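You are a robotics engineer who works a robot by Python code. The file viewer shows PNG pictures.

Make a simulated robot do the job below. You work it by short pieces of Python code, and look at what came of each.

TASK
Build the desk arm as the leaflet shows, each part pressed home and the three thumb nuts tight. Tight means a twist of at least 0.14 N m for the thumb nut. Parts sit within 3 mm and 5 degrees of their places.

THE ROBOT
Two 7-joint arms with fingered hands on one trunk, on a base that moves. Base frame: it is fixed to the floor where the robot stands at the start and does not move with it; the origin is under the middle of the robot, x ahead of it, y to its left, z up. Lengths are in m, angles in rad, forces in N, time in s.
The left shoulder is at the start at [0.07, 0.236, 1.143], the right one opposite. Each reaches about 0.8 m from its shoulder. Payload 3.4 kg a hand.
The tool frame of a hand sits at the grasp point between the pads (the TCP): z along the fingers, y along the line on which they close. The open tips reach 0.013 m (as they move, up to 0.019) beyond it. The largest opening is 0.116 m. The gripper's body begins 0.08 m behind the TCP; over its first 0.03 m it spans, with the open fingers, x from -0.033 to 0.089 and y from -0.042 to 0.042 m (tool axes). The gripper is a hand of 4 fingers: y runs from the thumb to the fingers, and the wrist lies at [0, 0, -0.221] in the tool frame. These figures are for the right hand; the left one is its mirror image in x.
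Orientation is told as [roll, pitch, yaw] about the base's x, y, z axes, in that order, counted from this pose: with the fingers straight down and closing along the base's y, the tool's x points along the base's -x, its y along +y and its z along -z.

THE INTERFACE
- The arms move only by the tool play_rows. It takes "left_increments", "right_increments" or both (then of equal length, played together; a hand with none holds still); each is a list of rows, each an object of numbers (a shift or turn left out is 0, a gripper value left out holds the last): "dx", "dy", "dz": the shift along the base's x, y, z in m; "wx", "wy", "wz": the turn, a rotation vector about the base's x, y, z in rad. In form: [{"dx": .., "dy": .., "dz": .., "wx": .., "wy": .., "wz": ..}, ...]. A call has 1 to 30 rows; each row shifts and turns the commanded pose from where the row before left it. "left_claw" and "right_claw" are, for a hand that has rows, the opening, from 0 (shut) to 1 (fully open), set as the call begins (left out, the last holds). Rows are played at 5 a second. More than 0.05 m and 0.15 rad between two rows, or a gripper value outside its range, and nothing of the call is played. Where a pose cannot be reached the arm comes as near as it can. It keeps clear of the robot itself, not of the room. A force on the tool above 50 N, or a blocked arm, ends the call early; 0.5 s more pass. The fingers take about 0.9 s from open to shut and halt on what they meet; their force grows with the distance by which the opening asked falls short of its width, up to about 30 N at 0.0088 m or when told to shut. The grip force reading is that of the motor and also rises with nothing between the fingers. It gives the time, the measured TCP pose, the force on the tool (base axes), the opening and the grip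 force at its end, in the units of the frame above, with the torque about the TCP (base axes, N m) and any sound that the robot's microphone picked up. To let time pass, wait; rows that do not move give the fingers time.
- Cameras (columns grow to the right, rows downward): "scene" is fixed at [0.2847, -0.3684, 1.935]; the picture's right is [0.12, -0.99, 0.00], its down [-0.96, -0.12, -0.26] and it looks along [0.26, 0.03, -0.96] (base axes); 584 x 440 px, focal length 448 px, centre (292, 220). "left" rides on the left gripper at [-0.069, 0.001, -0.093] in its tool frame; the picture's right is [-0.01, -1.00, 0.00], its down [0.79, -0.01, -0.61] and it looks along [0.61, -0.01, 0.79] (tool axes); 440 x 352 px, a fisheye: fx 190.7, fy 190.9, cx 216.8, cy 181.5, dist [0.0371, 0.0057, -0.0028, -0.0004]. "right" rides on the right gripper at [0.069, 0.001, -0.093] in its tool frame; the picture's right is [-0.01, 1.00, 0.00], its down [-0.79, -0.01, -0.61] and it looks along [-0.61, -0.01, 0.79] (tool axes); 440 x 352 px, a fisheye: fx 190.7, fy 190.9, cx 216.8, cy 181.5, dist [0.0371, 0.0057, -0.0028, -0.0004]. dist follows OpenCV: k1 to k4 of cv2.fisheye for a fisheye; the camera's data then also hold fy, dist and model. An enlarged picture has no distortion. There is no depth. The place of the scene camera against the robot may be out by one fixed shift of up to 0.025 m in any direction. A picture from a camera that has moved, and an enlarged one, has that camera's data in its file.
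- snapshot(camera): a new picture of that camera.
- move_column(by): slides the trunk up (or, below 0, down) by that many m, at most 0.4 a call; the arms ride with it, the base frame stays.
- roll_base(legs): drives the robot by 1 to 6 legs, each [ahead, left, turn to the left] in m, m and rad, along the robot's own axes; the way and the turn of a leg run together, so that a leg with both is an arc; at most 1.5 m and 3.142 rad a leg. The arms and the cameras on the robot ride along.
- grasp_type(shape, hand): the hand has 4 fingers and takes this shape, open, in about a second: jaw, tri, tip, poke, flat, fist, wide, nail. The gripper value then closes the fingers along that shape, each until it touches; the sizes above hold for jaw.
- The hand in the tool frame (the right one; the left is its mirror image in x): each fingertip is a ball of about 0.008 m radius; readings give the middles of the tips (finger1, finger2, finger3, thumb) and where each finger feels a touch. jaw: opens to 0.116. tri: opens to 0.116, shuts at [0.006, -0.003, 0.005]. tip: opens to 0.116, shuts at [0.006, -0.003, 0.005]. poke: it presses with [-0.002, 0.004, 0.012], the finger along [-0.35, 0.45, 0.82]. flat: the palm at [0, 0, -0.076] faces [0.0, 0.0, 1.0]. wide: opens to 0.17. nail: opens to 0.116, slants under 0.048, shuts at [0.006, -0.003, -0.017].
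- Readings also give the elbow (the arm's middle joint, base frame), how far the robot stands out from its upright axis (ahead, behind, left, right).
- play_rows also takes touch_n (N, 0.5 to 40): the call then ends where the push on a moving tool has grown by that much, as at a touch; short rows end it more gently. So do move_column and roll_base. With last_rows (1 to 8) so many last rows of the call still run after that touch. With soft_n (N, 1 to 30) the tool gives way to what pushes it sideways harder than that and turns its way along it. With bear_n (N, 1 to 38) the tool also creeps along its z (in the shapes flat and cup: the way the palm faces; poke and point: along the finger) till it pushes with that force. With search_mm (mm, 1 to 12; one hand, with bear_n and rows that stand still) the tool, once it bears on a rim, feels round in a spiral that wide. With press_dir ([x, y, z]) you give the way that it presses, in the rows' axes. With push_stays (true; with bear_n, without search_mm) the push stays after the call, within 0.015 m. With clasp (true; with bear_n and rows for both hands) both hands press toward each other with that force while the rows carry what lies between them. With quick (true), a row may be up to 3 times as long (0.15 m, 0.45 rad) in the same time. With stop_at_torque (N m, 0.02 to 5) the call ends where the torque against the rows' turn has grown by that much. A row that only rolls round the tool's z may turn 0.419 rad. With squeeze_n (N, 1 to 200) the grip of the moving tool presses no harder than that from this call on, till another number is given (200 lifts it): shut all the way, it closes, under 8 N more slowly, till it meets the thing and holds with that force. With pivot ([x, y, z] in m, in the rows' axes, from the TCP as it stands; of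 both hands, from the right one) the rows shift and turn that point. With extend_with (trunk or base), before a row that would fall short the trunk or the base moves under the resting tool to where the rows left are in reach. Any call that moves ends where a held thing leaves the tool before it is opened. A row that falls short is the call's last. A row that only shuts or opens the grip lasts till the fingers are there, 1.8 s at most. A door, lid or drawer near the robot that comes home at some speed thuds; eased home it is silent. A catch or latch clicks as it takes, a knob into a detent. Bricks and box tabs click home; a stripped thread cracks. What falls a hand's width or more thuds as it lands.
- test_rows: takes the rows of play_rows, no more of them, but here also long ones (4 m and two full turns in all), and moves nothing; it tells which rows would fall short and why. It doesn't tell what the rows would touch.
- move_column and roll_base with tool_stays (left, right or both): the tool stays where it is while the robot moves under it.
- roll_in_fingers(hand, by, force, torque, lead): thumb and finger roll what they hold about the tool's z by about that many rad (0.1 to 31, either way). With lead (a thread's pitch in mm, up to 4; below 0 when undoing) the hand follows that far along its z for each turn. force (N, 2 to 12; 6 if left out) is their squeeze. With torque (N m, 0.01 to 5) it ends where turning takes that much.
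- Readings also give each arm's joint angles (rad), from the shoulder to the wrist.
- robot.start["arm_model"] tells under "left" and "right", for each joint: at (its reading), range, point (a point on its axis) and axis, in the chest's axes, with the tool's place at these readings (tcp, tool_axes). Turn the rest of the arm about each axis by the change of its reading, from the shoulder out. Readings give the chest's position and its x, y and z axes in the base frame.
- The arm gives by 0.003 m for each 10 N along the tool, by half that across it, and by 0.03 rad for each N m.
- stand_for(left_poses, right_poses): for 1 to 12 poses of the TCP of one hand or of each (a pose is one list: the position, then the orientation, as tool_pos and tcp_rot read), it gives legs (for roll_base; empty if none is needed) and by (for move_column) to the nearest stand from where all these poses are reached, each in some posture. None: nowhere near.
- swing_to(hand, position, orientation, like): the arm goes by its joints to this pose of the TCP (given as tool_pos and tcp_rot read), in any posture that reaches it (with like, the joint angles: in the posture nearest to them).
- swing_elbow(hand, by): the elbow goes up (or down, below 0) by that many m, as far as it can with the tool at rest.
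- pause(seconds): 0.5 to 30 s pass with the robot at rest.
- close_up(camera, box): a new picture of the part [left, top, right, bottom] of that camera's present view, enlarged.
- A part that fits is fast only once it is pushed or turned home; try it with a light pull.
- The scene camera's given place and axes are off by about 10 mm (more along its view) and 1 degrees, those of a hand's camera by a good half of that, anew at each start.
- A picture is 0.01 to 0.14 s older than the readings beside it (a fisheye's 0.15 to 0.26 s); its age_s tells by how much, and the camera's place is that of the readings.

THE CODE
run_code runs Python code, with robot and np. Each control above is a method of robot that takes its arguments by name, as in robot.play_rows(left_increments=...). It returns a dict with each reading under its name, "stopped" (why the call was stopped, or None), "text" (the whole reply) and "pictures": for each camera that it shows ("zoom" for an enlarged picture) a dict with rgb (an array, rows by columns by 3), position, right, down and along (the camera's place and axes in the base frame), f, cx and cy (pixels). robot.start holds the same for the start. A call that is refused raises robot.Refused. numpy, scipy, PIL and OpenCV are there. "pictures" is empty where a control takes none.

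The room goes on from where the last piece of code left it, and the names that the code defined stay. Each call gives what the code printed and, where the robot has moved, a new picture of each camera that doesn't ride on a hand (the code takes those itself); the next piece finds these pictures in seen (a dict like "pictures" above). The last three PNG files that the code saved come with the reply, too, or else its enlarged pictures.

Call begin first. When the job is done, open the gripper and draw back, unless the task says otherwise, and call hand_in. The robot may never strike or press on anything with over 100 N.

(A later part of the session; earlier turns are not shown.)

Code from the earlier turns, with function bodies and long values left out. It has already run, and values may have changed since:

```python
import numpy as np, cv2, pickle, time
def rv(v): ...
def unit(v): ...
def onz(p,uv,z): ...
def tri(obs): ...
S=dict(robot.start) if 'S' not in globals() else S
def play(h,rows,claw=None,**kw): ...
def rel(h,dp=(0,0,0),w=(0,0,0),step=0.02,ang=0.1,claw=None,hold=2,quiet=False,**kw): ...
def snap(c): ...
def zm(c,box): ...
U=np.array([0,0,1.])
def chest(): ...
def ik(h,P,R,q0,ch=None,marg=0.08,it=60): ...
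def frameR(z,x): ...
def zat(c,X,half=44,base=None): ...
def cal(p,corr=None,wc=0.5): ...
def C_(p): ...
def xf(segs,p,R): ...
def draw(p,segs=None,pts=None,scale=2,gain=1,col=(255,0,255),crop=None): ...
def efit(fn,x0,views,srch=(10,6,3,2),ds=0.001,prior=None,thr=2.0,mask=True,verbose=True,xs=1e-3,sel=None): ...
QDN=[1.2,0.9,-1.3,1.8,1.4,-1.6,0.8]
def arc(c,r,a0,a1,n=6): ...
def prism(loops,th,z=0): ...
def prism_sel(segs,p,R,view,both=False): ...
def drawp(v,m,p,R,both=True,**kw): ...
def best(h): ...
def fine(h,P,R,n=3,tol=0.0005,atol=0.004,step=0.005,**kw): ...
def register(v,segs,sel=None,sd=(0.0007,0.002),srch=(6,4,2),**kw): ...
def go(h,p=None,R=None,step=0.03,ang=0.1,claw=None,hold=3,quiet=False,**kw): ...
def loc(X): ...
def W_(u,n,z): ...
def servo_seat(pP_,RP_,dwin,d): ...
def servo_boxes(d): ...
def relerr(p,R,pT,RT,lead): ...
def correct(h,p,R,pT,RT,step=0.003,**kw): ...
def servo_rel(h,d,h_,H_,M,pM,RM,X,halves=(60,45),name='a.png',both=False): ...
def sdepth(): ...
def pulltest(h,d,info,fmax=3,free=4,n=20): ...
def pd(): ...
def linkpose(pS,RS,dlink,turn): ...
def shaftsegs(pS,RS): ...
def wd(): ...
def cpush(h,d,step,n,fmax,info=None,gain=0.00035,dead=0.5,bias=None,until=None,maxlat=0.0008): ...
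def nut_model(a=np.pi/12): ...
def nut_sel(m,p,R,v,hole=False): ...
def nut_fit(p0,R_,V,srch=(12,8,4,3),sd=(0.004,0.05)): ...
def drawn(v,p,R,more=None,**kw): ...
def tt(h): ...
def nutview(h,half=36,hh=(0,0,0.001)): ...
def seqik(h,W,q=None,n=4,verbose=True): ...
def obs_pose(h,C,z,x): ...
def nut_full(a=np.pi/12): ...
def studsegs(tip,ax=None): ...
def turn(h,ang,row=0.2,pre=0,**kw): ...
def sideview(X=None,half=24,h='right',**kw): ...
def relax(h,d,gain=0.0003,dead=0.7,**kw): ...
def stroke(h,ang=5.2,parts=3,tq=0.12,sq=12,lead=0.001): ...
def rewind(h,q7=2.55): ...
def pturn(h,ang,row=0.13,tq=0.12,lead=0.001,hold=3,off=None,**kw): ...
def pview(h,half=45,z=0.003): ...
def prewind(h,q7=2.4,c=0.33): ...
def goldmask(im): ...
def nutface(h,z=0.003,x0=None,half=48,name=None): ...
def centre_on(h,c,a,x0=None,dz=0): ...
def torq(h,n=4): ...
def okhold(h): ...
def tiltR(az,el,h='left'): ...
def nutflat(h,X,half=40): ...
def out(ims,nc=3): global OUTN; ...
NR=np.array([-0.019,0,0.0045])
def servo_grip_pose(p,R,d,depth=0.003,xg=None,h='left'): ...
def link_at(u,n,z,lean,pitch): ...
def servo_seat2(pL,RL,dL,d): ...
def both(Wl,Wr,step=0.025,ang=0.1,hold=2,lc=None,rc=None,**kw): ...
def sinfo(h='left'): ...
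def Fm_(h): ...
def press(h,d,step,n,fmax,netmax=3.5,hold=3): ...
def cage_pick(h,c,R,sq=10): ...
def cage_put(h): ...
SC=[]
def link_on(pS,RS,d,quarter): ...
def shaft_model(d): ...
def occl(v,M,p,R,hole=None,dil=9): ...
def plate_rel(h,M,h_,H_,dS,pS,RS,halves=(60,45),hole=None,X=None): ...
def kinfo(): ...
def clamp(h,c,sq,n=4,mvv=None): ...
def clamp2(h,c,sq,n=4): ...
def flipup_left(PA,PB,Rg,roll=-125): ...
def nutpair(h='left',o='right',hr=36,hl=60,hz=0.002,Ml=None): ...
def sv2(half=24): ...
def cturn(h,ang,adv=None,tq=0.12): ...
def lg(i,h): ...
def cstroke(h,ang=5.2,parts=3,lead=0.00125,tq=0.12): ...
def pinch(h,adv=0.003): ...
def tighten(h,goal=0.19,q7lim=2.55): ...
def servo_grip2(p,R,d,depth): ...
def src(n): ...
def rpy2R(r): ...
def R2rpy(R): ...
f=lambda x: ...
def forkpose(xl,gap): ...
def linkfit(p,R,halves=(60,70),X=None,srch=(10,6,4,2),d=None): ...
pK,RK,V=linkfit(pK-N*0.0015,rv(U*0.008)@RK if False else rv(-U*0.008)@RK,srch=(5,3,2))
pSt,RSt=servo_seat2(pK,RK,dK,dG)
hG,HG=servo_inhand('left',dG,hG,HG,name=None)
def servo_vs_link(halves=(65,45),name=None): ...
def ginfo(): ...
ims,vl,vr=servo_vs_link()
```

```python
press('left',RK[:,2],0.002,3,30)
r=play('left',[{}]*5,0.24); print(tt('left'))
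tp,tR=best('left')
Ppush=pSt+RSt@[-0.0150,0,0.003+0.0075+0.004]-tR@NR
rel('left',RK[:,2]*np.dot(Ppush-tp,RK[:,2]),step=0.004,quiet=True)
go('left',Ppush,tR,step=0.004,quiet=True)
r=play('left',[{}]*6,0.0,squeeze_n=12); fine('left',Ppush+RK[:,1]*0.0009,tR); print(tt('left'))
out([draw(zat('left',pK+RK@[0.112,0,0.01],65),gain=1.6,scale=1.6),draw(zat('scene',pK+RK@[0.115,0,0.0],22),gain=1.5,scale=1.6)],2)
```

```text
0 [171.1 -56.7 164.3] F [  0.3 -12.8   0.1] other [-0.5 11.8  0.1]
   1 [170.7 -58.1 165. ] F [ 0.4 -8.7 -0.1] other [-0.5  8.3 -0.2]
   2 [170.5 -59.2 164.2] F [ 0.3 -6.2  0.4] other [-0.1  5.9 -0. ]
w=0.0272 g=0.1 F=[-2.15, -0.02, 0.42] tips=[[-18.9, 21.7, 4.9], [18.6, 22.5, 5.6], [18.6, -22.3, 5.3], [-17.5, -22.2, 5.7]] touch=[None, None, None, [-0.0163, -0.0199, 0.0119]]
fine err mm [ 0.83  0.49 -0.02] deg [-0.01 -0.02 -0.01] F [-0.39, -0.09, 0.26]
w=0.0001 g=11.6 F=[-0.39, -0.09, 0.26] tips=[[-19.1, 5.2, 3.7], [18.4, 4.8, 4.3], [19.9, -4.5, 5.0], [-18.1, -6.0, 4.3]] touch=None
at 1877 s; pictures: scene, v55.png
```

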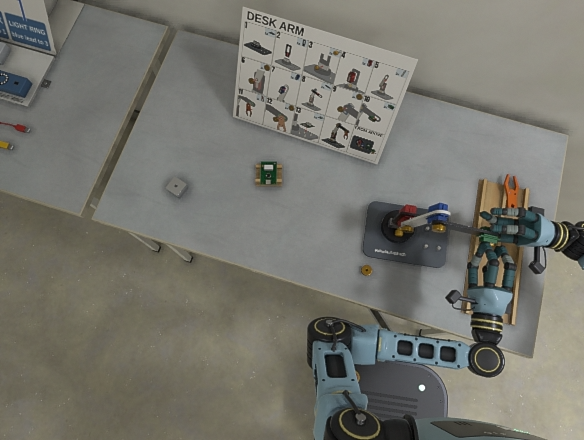

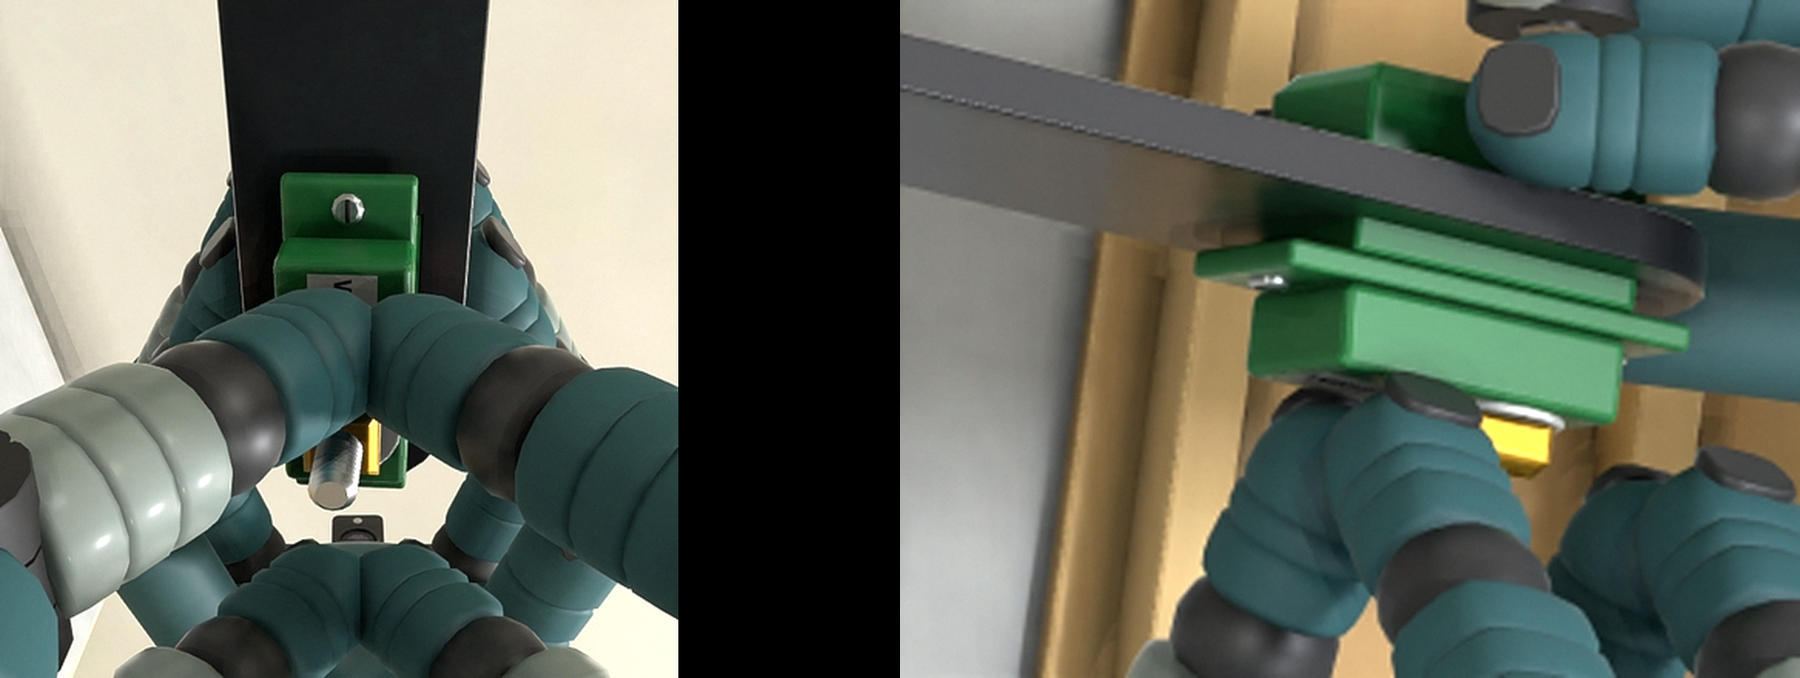

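```python
rel('left',-RK[:,1]*0.0018,hold=3,quiet=True)
r=press('left',-RK[:,2],0.0015,16,16)
print(tt('left')); print(tt('right'))
out([draw(zat('left',pK+RK@[0.112,0,0.01],65),gain=1.6,scale=1.6),draw(zat('scene',pK+RK@[0.115,0,0.0],22),gain=1.5,scale=1.6)],2)
```

```text
0 [160.5 -75.9 164.5] F [ 0.2 -0.  -0.3] other [ 0.   1.  -0.2]
   1 [162.  -74.2 164.3] F [ 0.  -0.6  0.1] other [-0.2  1.6 -0. ]
   2 [160.4 -73.2 164.9] F [ 0.5 -1.9 -0.1] other [-0.3  2.4 -0.1]
   3 [160.4 -72.6 164.1] F [ 0.4 -3.4  0.1] other [-0.3  3.5  0.3]
   4 [160.6 -71.7 164. ] F [ 0.2 -5.8  0.1] other [0.  5.5 0. ]
   5 [160.7 -70.2 165.5] F [-1.3 -8.4  0.2] other [1.2 8.2 0.2] heard: snap
w=0.0001 g=12.4 F=[-8.37, 1.67, 0.18] tips=[[-19.2, 4.1, 3.8], [18.4, 4.8, 4.3], [19.9, -4.5, 5.0], [-17.9, -6.8, 3.3]] touch=None
w=0.0174 g=0.0 F=[8.13, -1.58, 0.23] tips=[[19.6, 17.5, 5.1], [-18.9, 17.0, 4.1], [-18.8, -17.3, 4.9], [18.4, -16.6, 4.4]] touch=[[0.0239, 0.0144, 0.0052], None, None, [0.0231, -0.0154, 0.0056]]
at 1885 s; pictures: scene, v56.png
```

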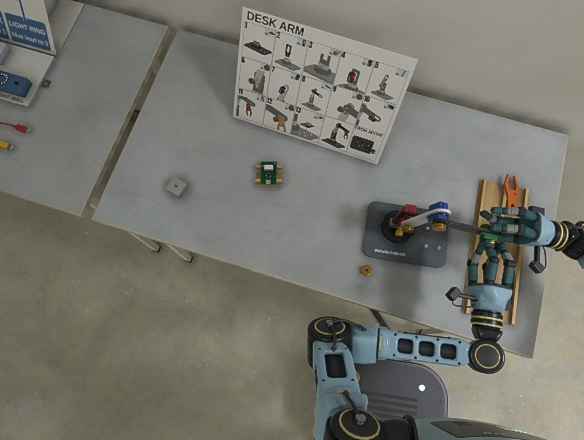

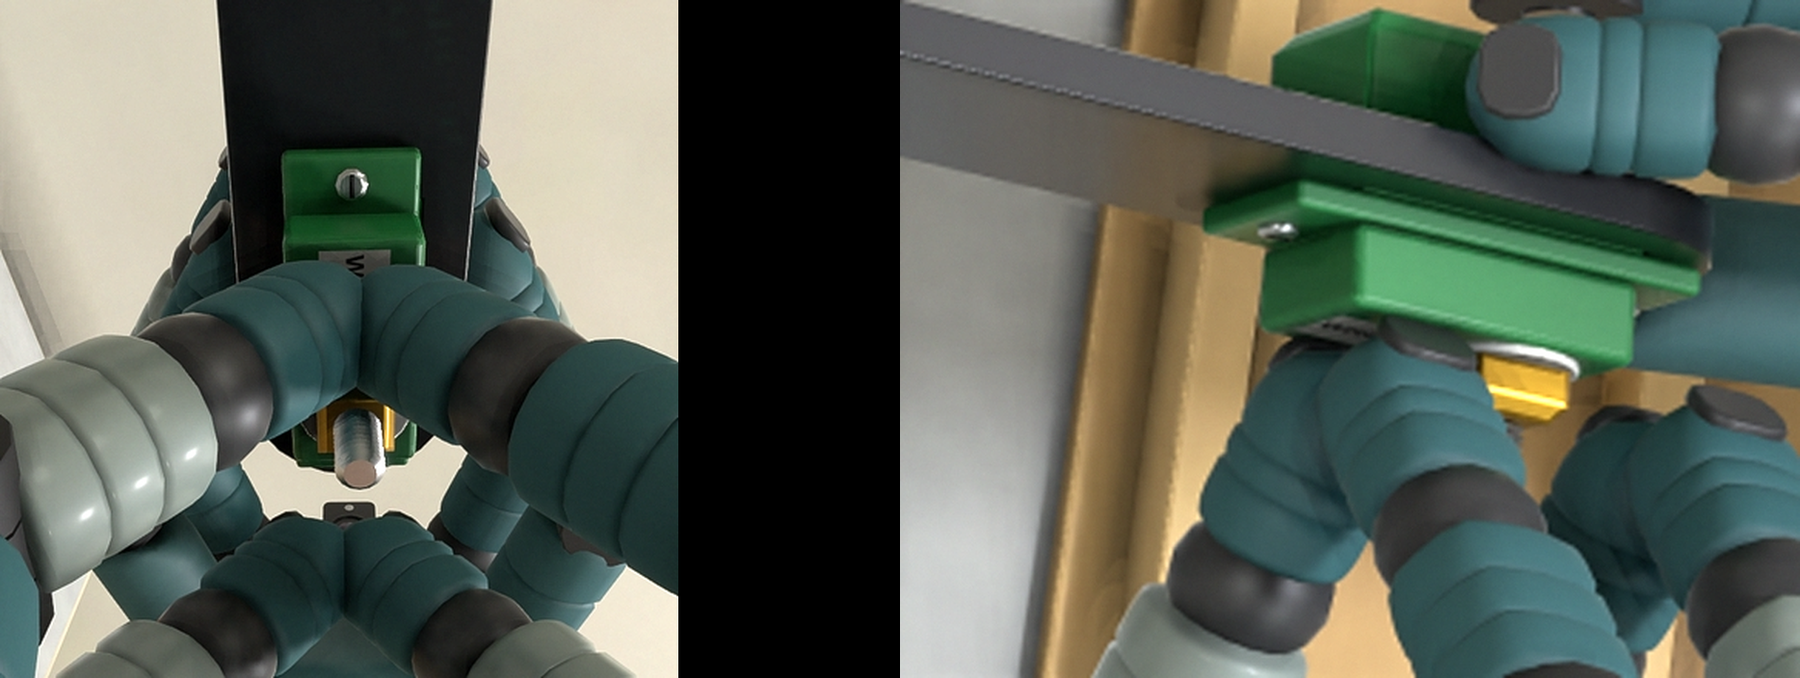

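```python
rel('left',RK[:,2]*0.008,step=0.002,quiet=True)
rel('left',RK[:,2]*0.04,step=0.01,quiet=True)
rel('right',-RK[:,2]*0.012,step=0.003,quiet=True)
rel('right',RK[:,0]*0.06,step=0.015,quiet=True)
ims=[draw(zm('scene',b),gain=1.2,scale=1.5) for b in ([232,92,268,128],[262,100,298,136],[318,118,354,154],[348,128,384,164])]
out(ims,2)
```

```text
at 1891 s; pictures: scene, v57.png
```

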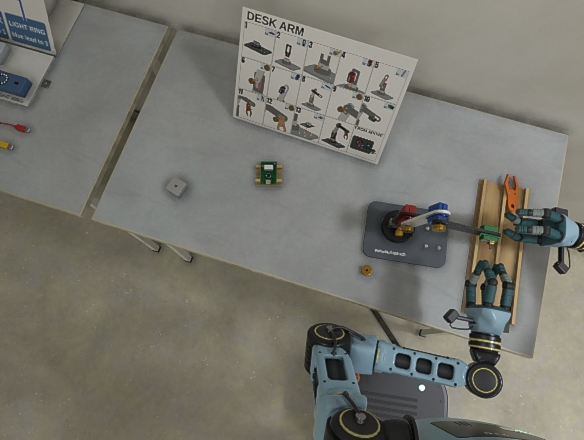

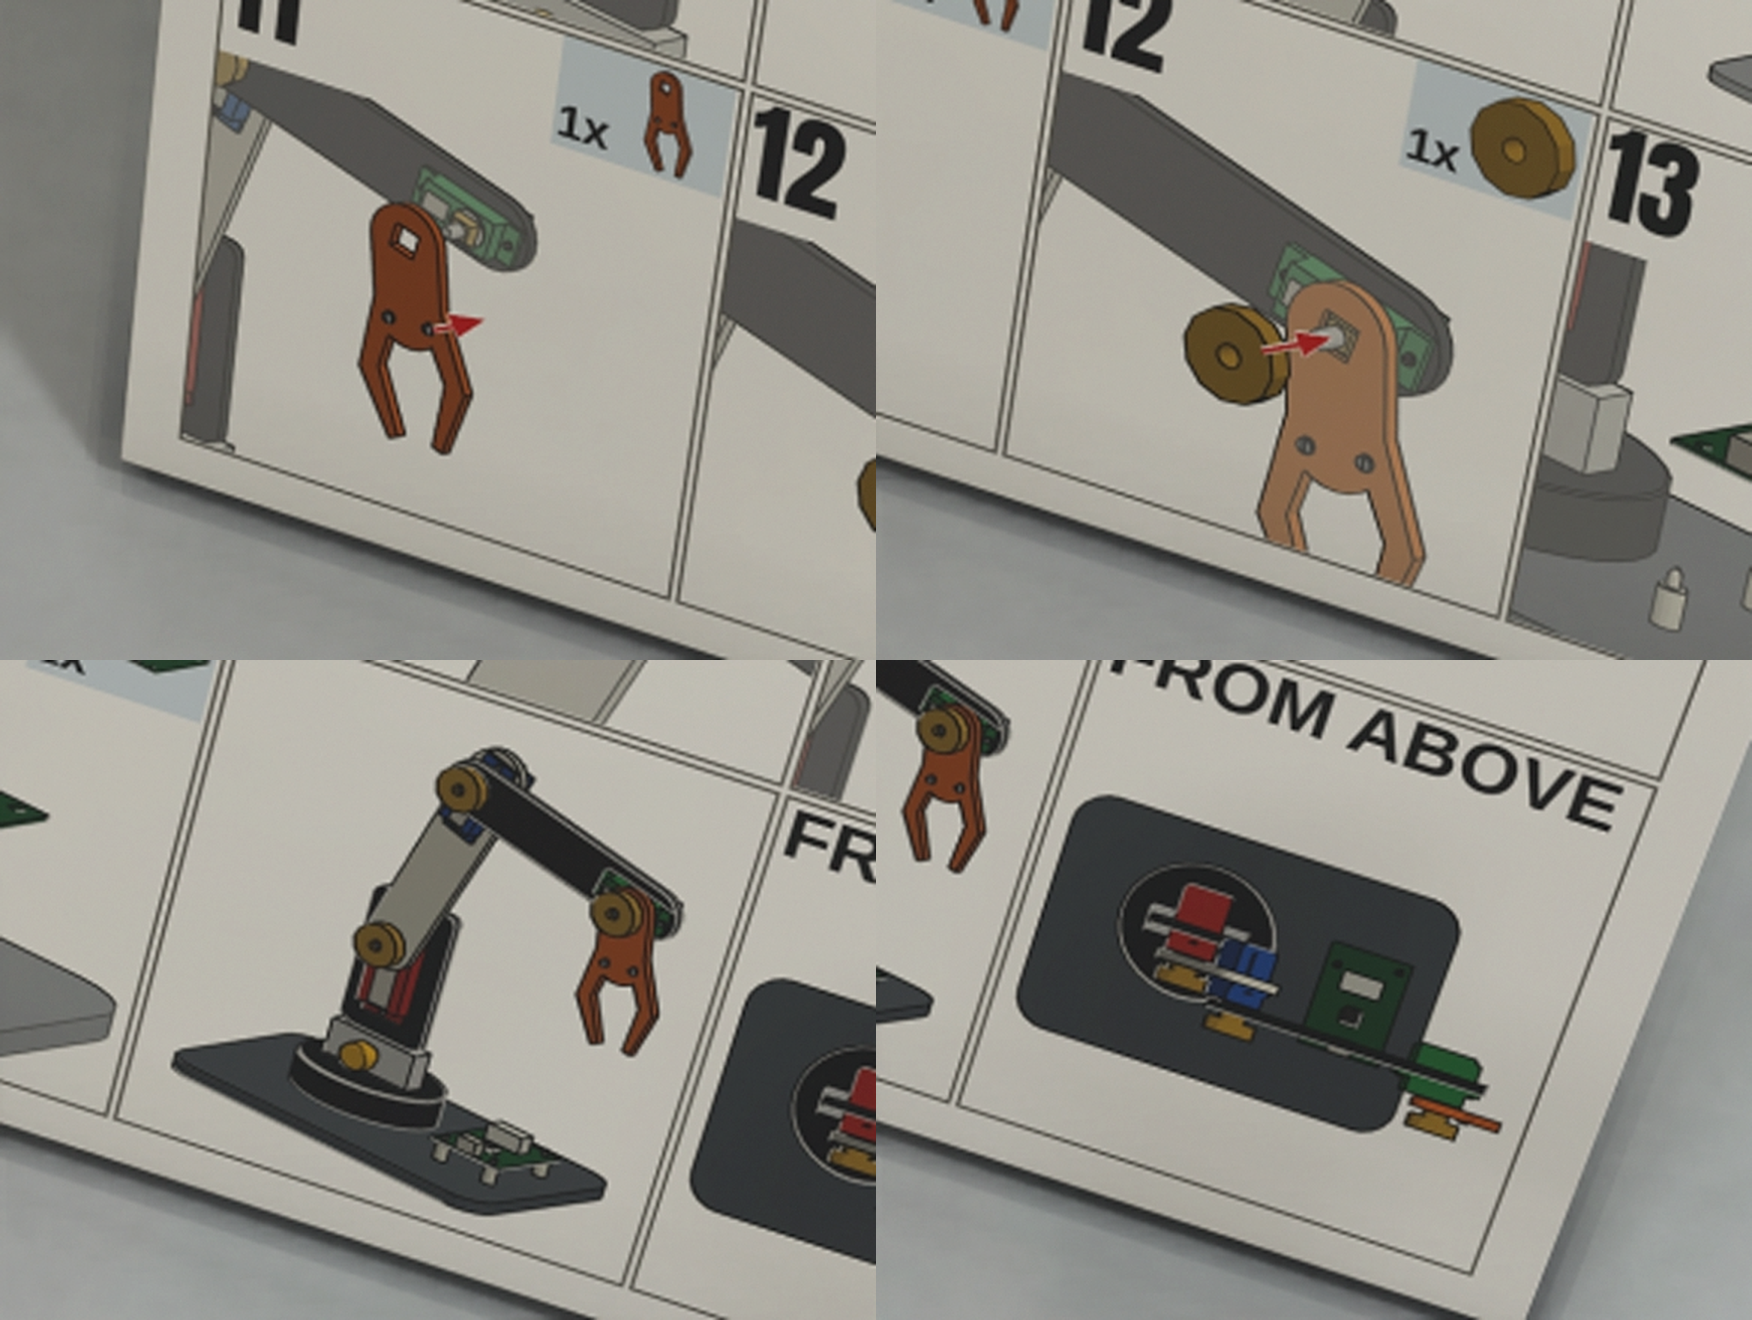

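```python
print(type(SC),len(SC))
vsC=zat('scene',np.array([0.718,-0.88,0.825]),28)
VC=list(SC)+[vsC]
for v in VC: print(v['cam'],np.round(C_(v)['position'],3),np.round(C_(v)['along'],2),v['rgb'].shape,round(v['f'],1))
out([draw(v,gain=1.2,scale=2) for v in VC],2)
```

```text
<class 'list'> 3
right [ 0.649 -0.877  0.981] [ 0.61 -0.01 -0.8 ] (440, 440, 3) 474.9
right [ 0.729 -0.81   0.976] [ 0.09 -0.6  -0.8 ] (440, 440, 3) 470.3
right [ 0.691 -0.944  0.978] [ 0.22  0.56 -0.8 ] (440, 440, 3) 479.0
scene [ 0.282 -0.359  1.926] [ 0.26  0.03 -0.97] (440, 584, 3) 4673.9
at 1891 s; pictures: v58.png
```

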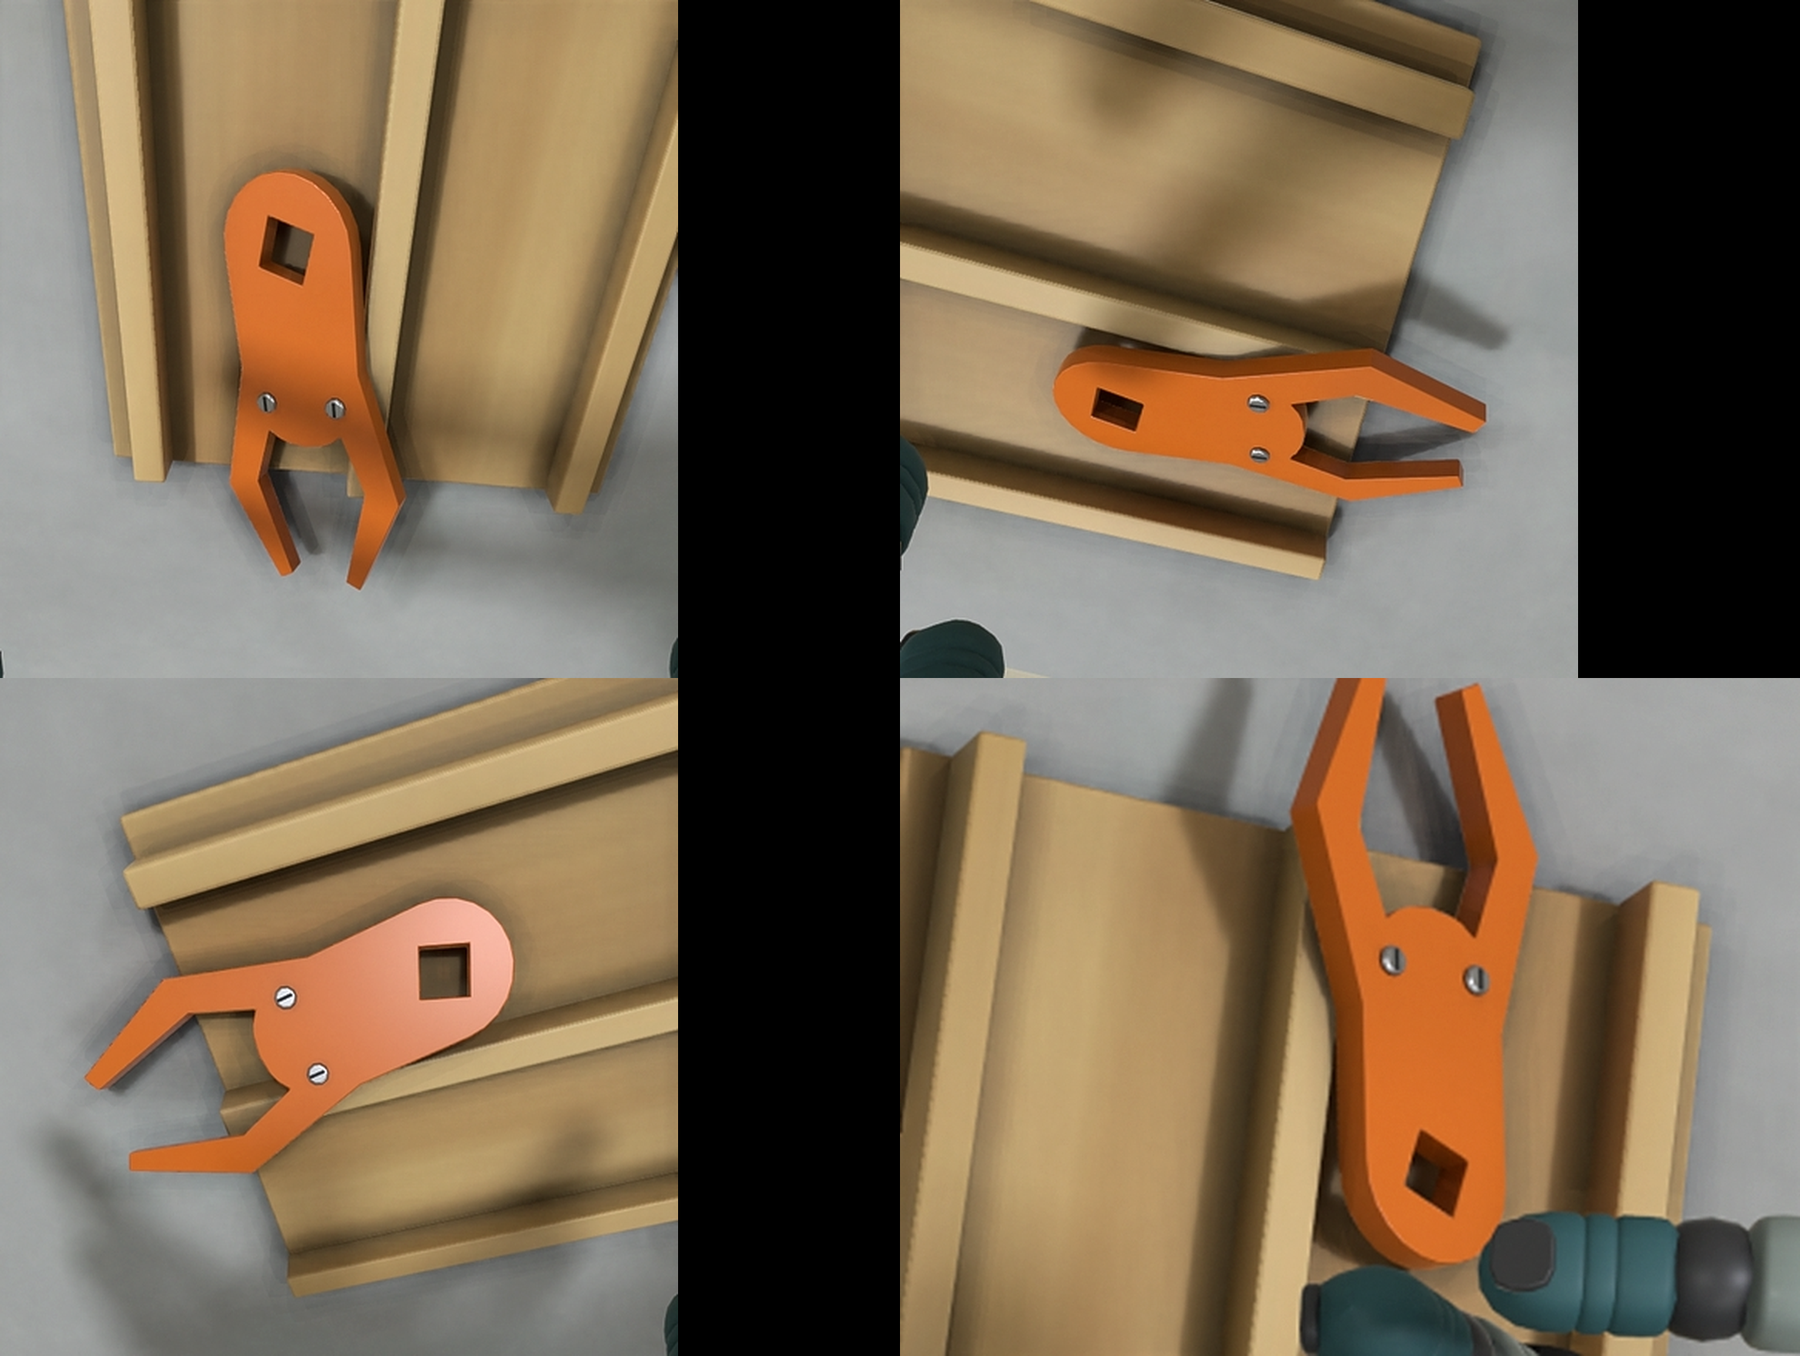

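```python
src('tri'); src('px'); src('fit_flat'); src('window'); src('arc'); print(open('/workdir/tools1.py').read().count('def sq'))
k=2*1800/2336
def P_(v,u,w):
    off=[(0,0),(900,0),(0,678),(900,678)][v]; return (C_(VC[v]),((u-off[0]+0.5)/k-0.5,(w-off[1]+0.5)/k-0.5))
pts={'sL':[(336,408),(1259,403),(317,1073)],'sR':[(266,403),(1260,455),(285,997)],
'h1':[(269,215),(1091,417),(470,943)],'h2':[(314,234),(1098,387),(471,997)],'h3':[(303,285),(1143,402),(420,999)],'h4':[(261,267),(1137,432),(419,946)],
'kL':[(405,503),(1371,366),(258,1171)],'kR':[(229,481),(1352,499),(164,980)],
'tLo':[(361,589),(1486,418),(130,1170)],'tLi':[(347,580),(1480,432),(130,1156)],'tRo':[(282,574),(1463,486),(85,1075)],'tRi':[(292,577),(1463,473),(96,1087)]}
TP={}
for n_,o in pts.items():
    r_=tri([P_(i,*uv) for i,uv in enumerate(o)]); TP[n_]=r_; print(n_,r_)
```

```text
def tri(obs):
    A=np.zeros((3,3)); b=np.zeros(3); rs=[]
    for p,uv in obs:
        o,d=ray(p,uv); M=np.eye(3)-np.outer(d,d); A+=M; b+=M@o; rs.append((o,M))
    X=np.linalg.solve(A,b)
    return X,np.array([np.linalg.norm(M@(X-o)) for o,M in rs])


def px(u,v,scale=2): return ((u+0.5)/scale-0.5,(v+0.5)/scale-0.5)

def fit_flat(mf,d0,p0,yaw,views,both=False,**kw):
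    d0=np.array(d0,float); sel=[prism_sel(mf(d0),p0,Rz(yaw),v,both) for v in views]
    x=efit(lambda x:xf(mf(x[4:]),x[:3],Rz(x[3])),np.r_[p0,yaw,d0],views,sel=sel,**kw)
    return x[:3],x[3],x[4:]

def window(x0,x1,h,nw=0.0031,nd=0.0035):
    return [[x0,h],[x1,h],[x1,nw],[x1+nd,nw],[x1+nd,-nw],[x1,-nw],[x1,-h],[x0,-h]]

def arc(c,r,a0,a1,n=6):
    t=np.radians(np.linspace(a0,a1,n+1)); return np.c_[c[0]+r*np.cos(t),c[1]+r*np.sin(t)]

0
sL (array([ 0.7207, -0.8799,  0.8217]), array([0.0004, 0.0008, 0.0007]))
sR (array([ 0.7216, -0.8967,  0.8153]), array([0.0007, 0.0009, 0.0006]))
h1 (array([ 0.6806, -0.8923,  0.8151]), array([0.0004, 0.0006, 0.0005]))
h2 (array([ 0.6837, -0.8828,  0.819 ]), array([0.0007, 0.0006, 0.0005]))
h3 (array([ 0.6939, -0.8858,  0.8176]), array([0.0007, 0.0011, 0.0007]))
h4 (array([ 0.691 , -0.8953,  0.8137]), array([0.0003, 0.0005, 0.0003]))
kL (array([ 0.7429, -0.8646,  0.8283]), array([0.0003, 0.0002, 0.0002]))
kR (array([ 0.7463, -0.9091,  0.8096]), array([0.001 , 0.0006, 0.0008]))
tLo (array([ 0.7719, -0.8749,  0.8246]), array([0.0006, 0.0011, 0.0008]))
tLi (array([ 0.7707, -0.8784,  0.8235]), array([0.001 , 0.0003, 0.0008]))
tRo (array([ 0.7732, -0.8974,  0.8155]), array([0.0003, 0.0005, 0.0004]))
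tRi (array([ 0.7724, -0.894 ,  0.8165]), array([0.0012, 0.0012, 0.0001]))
at 1891 s; pictures: none, as the robot has not moved
```

```python
def sq(c,h,a):
    p=np.array([[h,h],[h,-h],[-h,-h],[-h,h]]); ca,sa=np.cos(a),np.sin(a); return p@np.array([[ca,sa],[-sa,ca]])+np.array(c)
X_={k_:v[0] for k_,v in TP.items()}
A_=np.array([X_[k_] for k_ in X_ if k_[0]!='s']); c_=A_.mean(0); nrm=np.linalg.svd(A_-c_)[2][2]; nrm*=np.sign(nrm[2])
pC=np.mean([X_['h%d'%i] for i in (1,2,3,4)],0); RC=frameR(nrm,(X_['kL']+X_['kR']+X_['tLo']+X_['tRo'])/4-pC)
print(pC,RC.round(3))
for k_,v in X_.items(): print(k_,(RC.T@(v-pC)*1000).round(1))
def claw_model(d):
    w,xw,kx,ky,tx,ty,ux,uy,ix,iy,jx,jy,xc,sh,sa,th=d
    half=np.array([[xw,-w],[kx,-ky],[tx,-ty],[ux,-uy],[ix,-iy],[jx,-jy]])
    r=np.hypot(jx-xc,jy); a=np.degrees(np.arctan2(jy,jx-xc))
    outer=np.vstack([arc((0,0),w,90,270,10),half,arc((xc,0),r,-a,a,4)[1:-1],(half*[1,-1])[::-1]])
    return prism([outer,sq((0,0),sh,sa)],th)
dC=np.array([14.5,27,57.5,24,85,12.3,84,8.6,56,17,41,9.5,31,5.4,0,5.2])*1e-3; dC[14]=np.radians(-20)
MC=claw_model(dC)
out([drawp(v,MC,pC,RC,gain=1.2,scale=2) for v in VC[:3]],2)
```

```text
[ 0.6873 -0.8891  0.8163] [[ 0.998 -0.05  -0.026]
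 [ 0.036  0.921 -0.388]
 [ 0.044  0.387  0.921]]
sL [33.9  8.8  0.6]
sR [33.9 -9.1  1.1]
h1 [-6.9 -3.2  0.3]
h2 [-3.2  7.   0.1]
h3 [ 6.7  3.2 -0.3]
h4 [ 3.4 -7.  -0.1]
kL [56.9 24.3  0. ]
kR [ 57.9 -24.    0. ]
tLo [85.4 12.  -0.1]
tLi [84.   8.4  0.2]
tRo [ 85.4 -12.3   0.2]
tRi [84.8 -8.8 -0.2]
at 1891 s; pictures: v59.png
```

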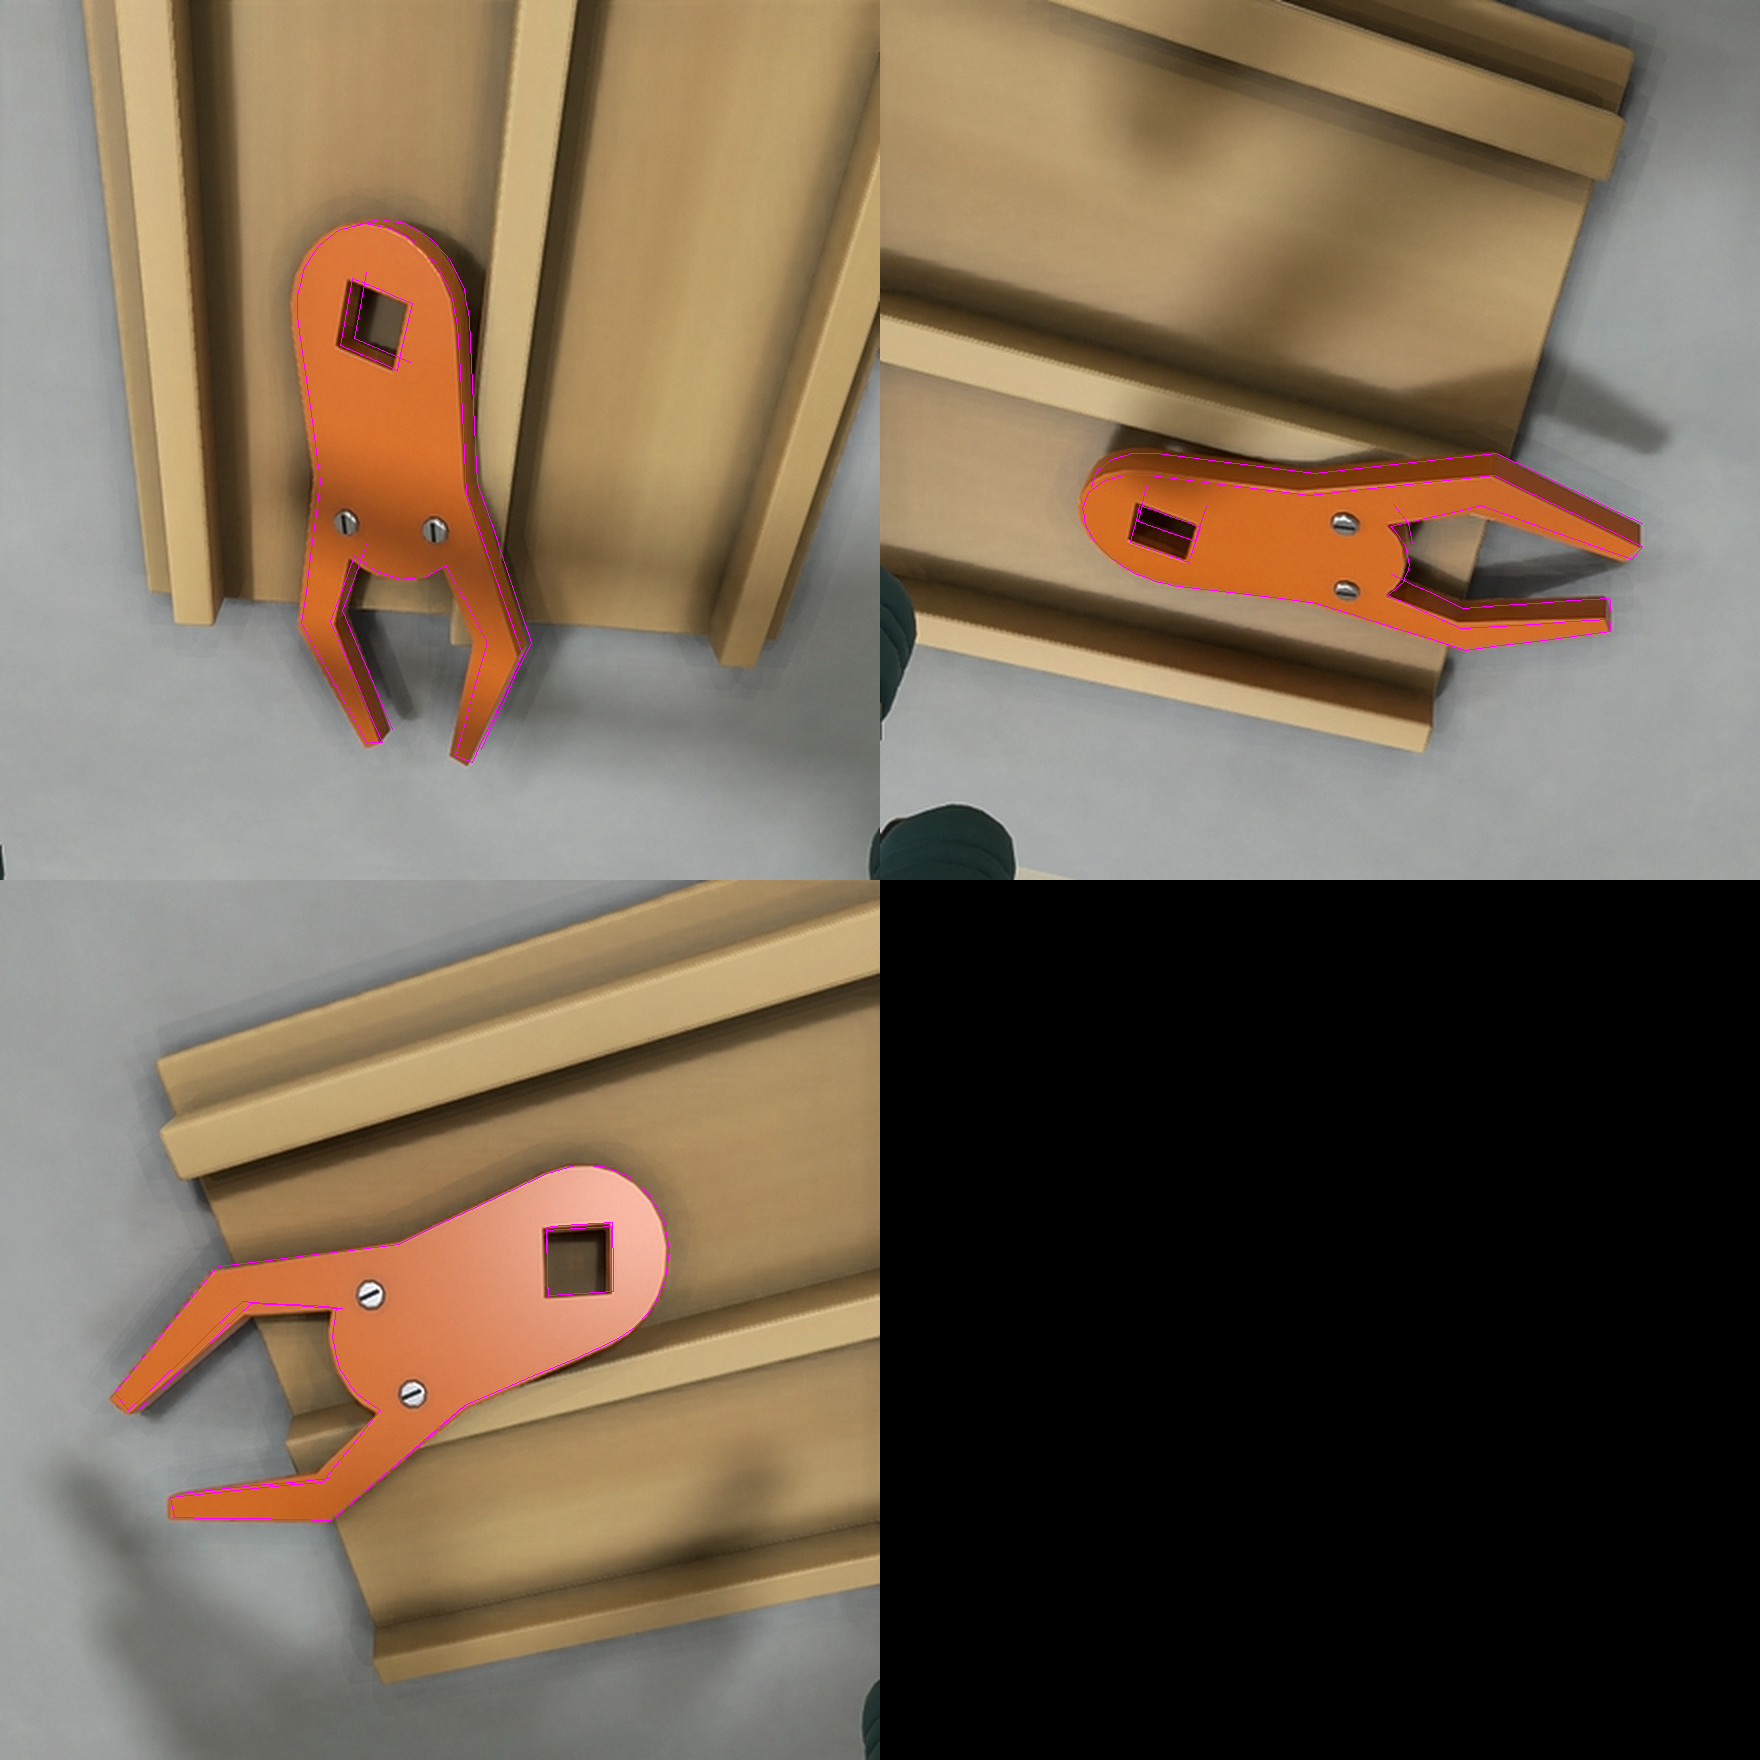

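```python
V3=VC[:3]
for it in range(2):
    V3=[register(v,xf(claw_model(dC),pC,RC),prism_sel(claw_model(dC),pC,RC,v),srch=(6,4,2)) for v in VC[:3]]
    sel=[prism_sel(claw_model(dC),pC,RC,v,False) for v in V3]
    f=lambda x: xf(claw_model(x[6:]),pC+RC@x[:3],RC@rv(x[3:6]))
    x=efit(f,np.r_[np.zeros(6),dC],V3,sel=sel,srch=(5,3,2),prior=[0.003]*3+[0.05]*3+[0.002]*14+[0.1,0.001],xs=np.r_[[1e-3]*3,[2e-2]*3,[1e-3]*14,2e-2,1e-3])
    pC,RC,dC=pC+RC@x[:3],RC@rv(x[3:6]),x[6:]
MC=claw_model(dC); print(pC,RC.round(3),(dC*1000).round(1),np.degrees(dC[14]))
# rails: far-end top corners
k=2.0
def Q_(v,u,w):
    off=[(0,0),(880,0),(0,880)][v]; return (C_(VC[v]),((u-off[0]+0.5)/k-0.5,(w-off[1]+0.5)/k-0.5))
rp={'R_out':[(175,623),(1423,751),(161,1134)],'R_in':[(215,624),(1428,728),(183,1178)],'L_out':[(757,666),(1623,122),(386,1683)],'L_in':[(722,666),(1606,180),(374,1655)]}
for n_,o in rp.items(): print(n_,tri([Q_(i,*uv) for i,uv in enumerate(o)]))
print('floor R',tri([Q_(0,149,590),Q_(2,157,1060)]))
bs=snap('scene'); q=cal(bs)
for uv in [(478,179),(483,179),(497,181),(501,181),(523,184),(528,185),(464,314),(469,315),(487,319),(491,320),(511,323),(516,324)]: print(uv,onz(q,uv,0.817).round(3))
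out([draw(zm('scene',[450,270,540,338]),gain=1.2,scale=1.5),drawp(V3[2],MC,pC,RC,scale=1.5)],2)
```

```text
efit n=1065/2208 med|r|=0.16px inl=0.96
efit n=1070/2220 med|r|=0.14px inl=0.95
[ 0.6874 -0.8891  0.8164] [[ 0.998 -0.051 -0.032]
 [ 0.035  0.92  -0.391]
 [ 0.049  0.389  0.92 ]] [  14.7   25.8   57.6   23.7   85.1   11.8   83.4    8.2   55.7   15.1   41.     9.7   30.     5.5 -354.7    5.9] -20.32446407027595
R_out (array([ 0.7407, -0.9317,  0.817 ]), array([0.0009, 0.001 , 0.0008]))
R_in (array([ 0.7409, -0.9246,  0.8175]), array([0.0001, 0.0007, 0.0006]))
L_out (array([ 0.7542, -0.816 ,  0.8171]), array([0.0004, 0.0006, 0.0003]))
L_in (array([ 0.7539, -0.8233,  0.8164]), array([0.0007, 0.0008, 0.0005]))
floor R (array([ 0.7397, -0.9401,  0.8054]), array([0.0004, 0.0004]))
(478, 179) [ 0.749 -0.798  0.817]
(483, 179) [ 0.751 -0.811  0.817]
(497, 181) [ 0.75  -0.847  0.817]
(501, 181) [ 0.751 -0.858  0.817]
(523, 184) [ 0.749 -0.915  0.817]
(528, 185) [ 0.748 -0.928  0.817]
(464, 314) [ 0.395 -0.767  0.817]
(469, 315) [ 0.394 -0.779  0.817]
(487, 319) [ 0.39  -0.822  0.817]
(491, 320) [ 0.389 -0.832  0.817]
(511, 323) [ 0.387 -0.88   0.817]
(516, 324) [ 0.386 -0.892  0.817]
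at 1891 s; pictures: v60.png
```

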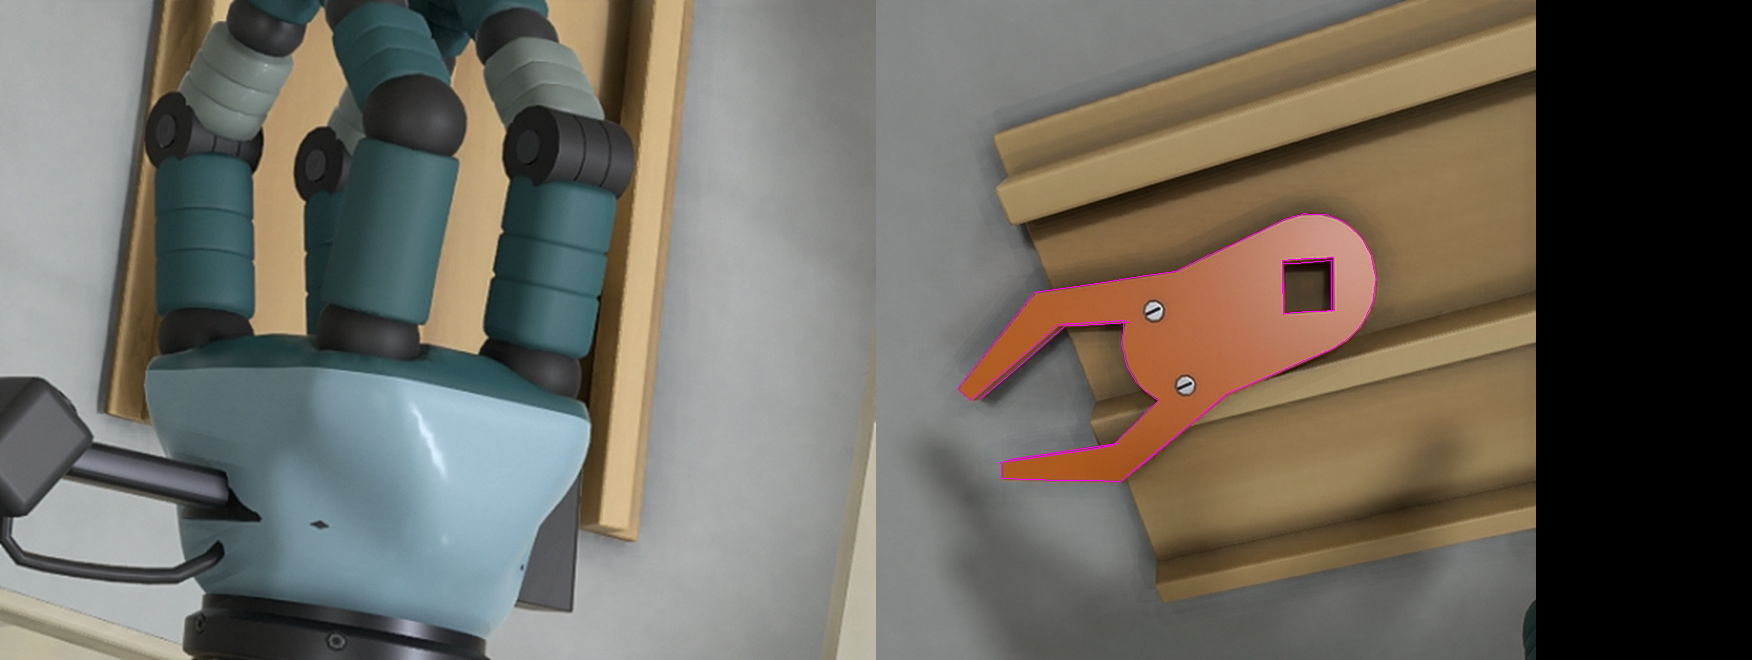

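```python
print('base front',[onz(q,(420,388),z).round(3) for z in (0.15,0.25)], S['robot x, y, heading'])
rdir=unit([0.9927,-0.121,0]); rperp=np.cross(U,rdir)   # rperp points left
railM=np.array([0.7474,-0.8739,0.817])
ja=np.radians(-19); jd=np.array([np.cos(ja),np.sin(ja),0]); jc=np.array([0.068,0.0156,-0.00295])
NRr=np.array([0.019,0,0.0045])
def jawgrip(p,R):
    Rg_=frameR(-R[:,2],-R@jd); return p+R@jc-Rg_@NRr,Rg_
Pj,Rj=jawgrip(pC,RC); print(Pj,Rj.round(2))
pLay=railM-rdir*0.29-rperp*0.007+U*dC[15]; RLay=frameR(U,-rperp)
Pl,Rl=jawgrip(pLay,RLay); print(pLay,Pl,Rl.round(2))
c,C=chest()
for x_,y_,dz in [(0.053,-0.70,0),(0.053,-0.70,-0.1),(0.08,-0.70,-0.1),(0.10,-0.70,-0.1),(0.13,-0.58,0),(0.13,-0.58,-0.08)]:
    ch=(np.array([x_+0.004,y_,c[2]+dz]),C); o=[]
    for P,R_ in ((Pj,Rj),(Pj+[0,0,0.05],Rj),(Pl,Rl)):
        q_,e=ik('right',P,R_,QDN,ch); o.append((q_.round(2).tolist(),round(float(e),4)))
    print(x_,y_,dz,o)
print(robot.stand_for(right_poses=[list(map(float,np.r_[P,R2rpy(R_)])) for P,R_ in ((Pj,Rj),(Pj+[0,0,0.04],Rj),(Pl,Rl))])['text'][:400])
```

```text
base front [array([ 0.172, -0.853,  0.15 ]), array([ 0.179, -0.825,  0.25 ])] [0.053, -0.7012, -0.029]
[ 0.7727 -0.878   0.8257] [[-0.96  0.28  0.03]
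 [ 0.27  0.88  0.39]
 [ 0.08  0.38 -0.92]]
[ 0.4587 -0.8458  0.8229] [ 0.4576 -0.9322  0.8244] [[ 0.44  0.9  -0.  ]
 [ 0.9  -0.44 -0.  ]
 [ 0.    0.   -1.  ]]
0.053 -0.7 0 [([1.23, 0.21, -1.23, 0.41, 1.58, -1.27, -1.23], 0.0873), ([1.31, 0.21, -1.22, 0.41, 1.57, -1.35, -1.2], 0.0752), ([1.01, 1.0, -1.39, 1.96, 1.18, -1.41, 1.39], 0.0)]
0.053 -0.7 -0.1 [([1.39, 0.21, -1.21, 0.41, 1.57, -1.42, -1.17], 0.0673), ([1.47, 0.22, -1.19, 0.41, 1.56, -1.5, -1.14], 0.0636), ([1.17, 1.06, -1.27, 2.08, 1.38, -1.62, 1.41], 0.0)]
0.08 -0.7 -0.1 [([1.44, 0.07, -1.2, 0.11, 1.59, -1.44, -1.32], 0.0444), ([1.52, 0.09, -1.19, 0.16, 1.59, -1.51, -1.27], 0.0403), ([1.15, 1.12, -1.27, 2.19, 1.38, -1.61, 1.46], 0.0)]
0.1 -0.7 -0.1 [([1.44, 0.07, -1.2, 0.11, 1.6, -1.45, -1.32], 0.0258), ([1.53, 0.07, -1.19, 0.11, 1.58, -1.53, -1.29], 0.0226), ([1.13, 1.17, -1.27, 2.27, 1.38, -1.6, 1.5], 0.0)]
0.13 -0.58 0 [([1.27, 0.27, -1.2, 0.11, 1.65, -1.37, -1.57], 0.0329), ([1.3, 0.42, -1.19, 0.41, 1.63, -1.44, -1.4], 0.0196), ([0.89, 1.51, -1.39, 2.17, 1.24, -1.19, 1.14], 0.0)]
0.13 -0.58 -0.08 [([1.35, 0.43, -1.18, 0.41, 1.62, -1.49, -1.38], 0.015), ([1.43, 0.43, -1.16, 0.41, 1.6, -1.58, -1.35], 0.0105), ([1.04, 1.61, -1.28, 2.28, 1.43, -1.37, 1.11], 0.0)]
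legs: [[0.3, 0.225, 0.0]]
by: 0.0
at 1891 s; pictures: scene
```

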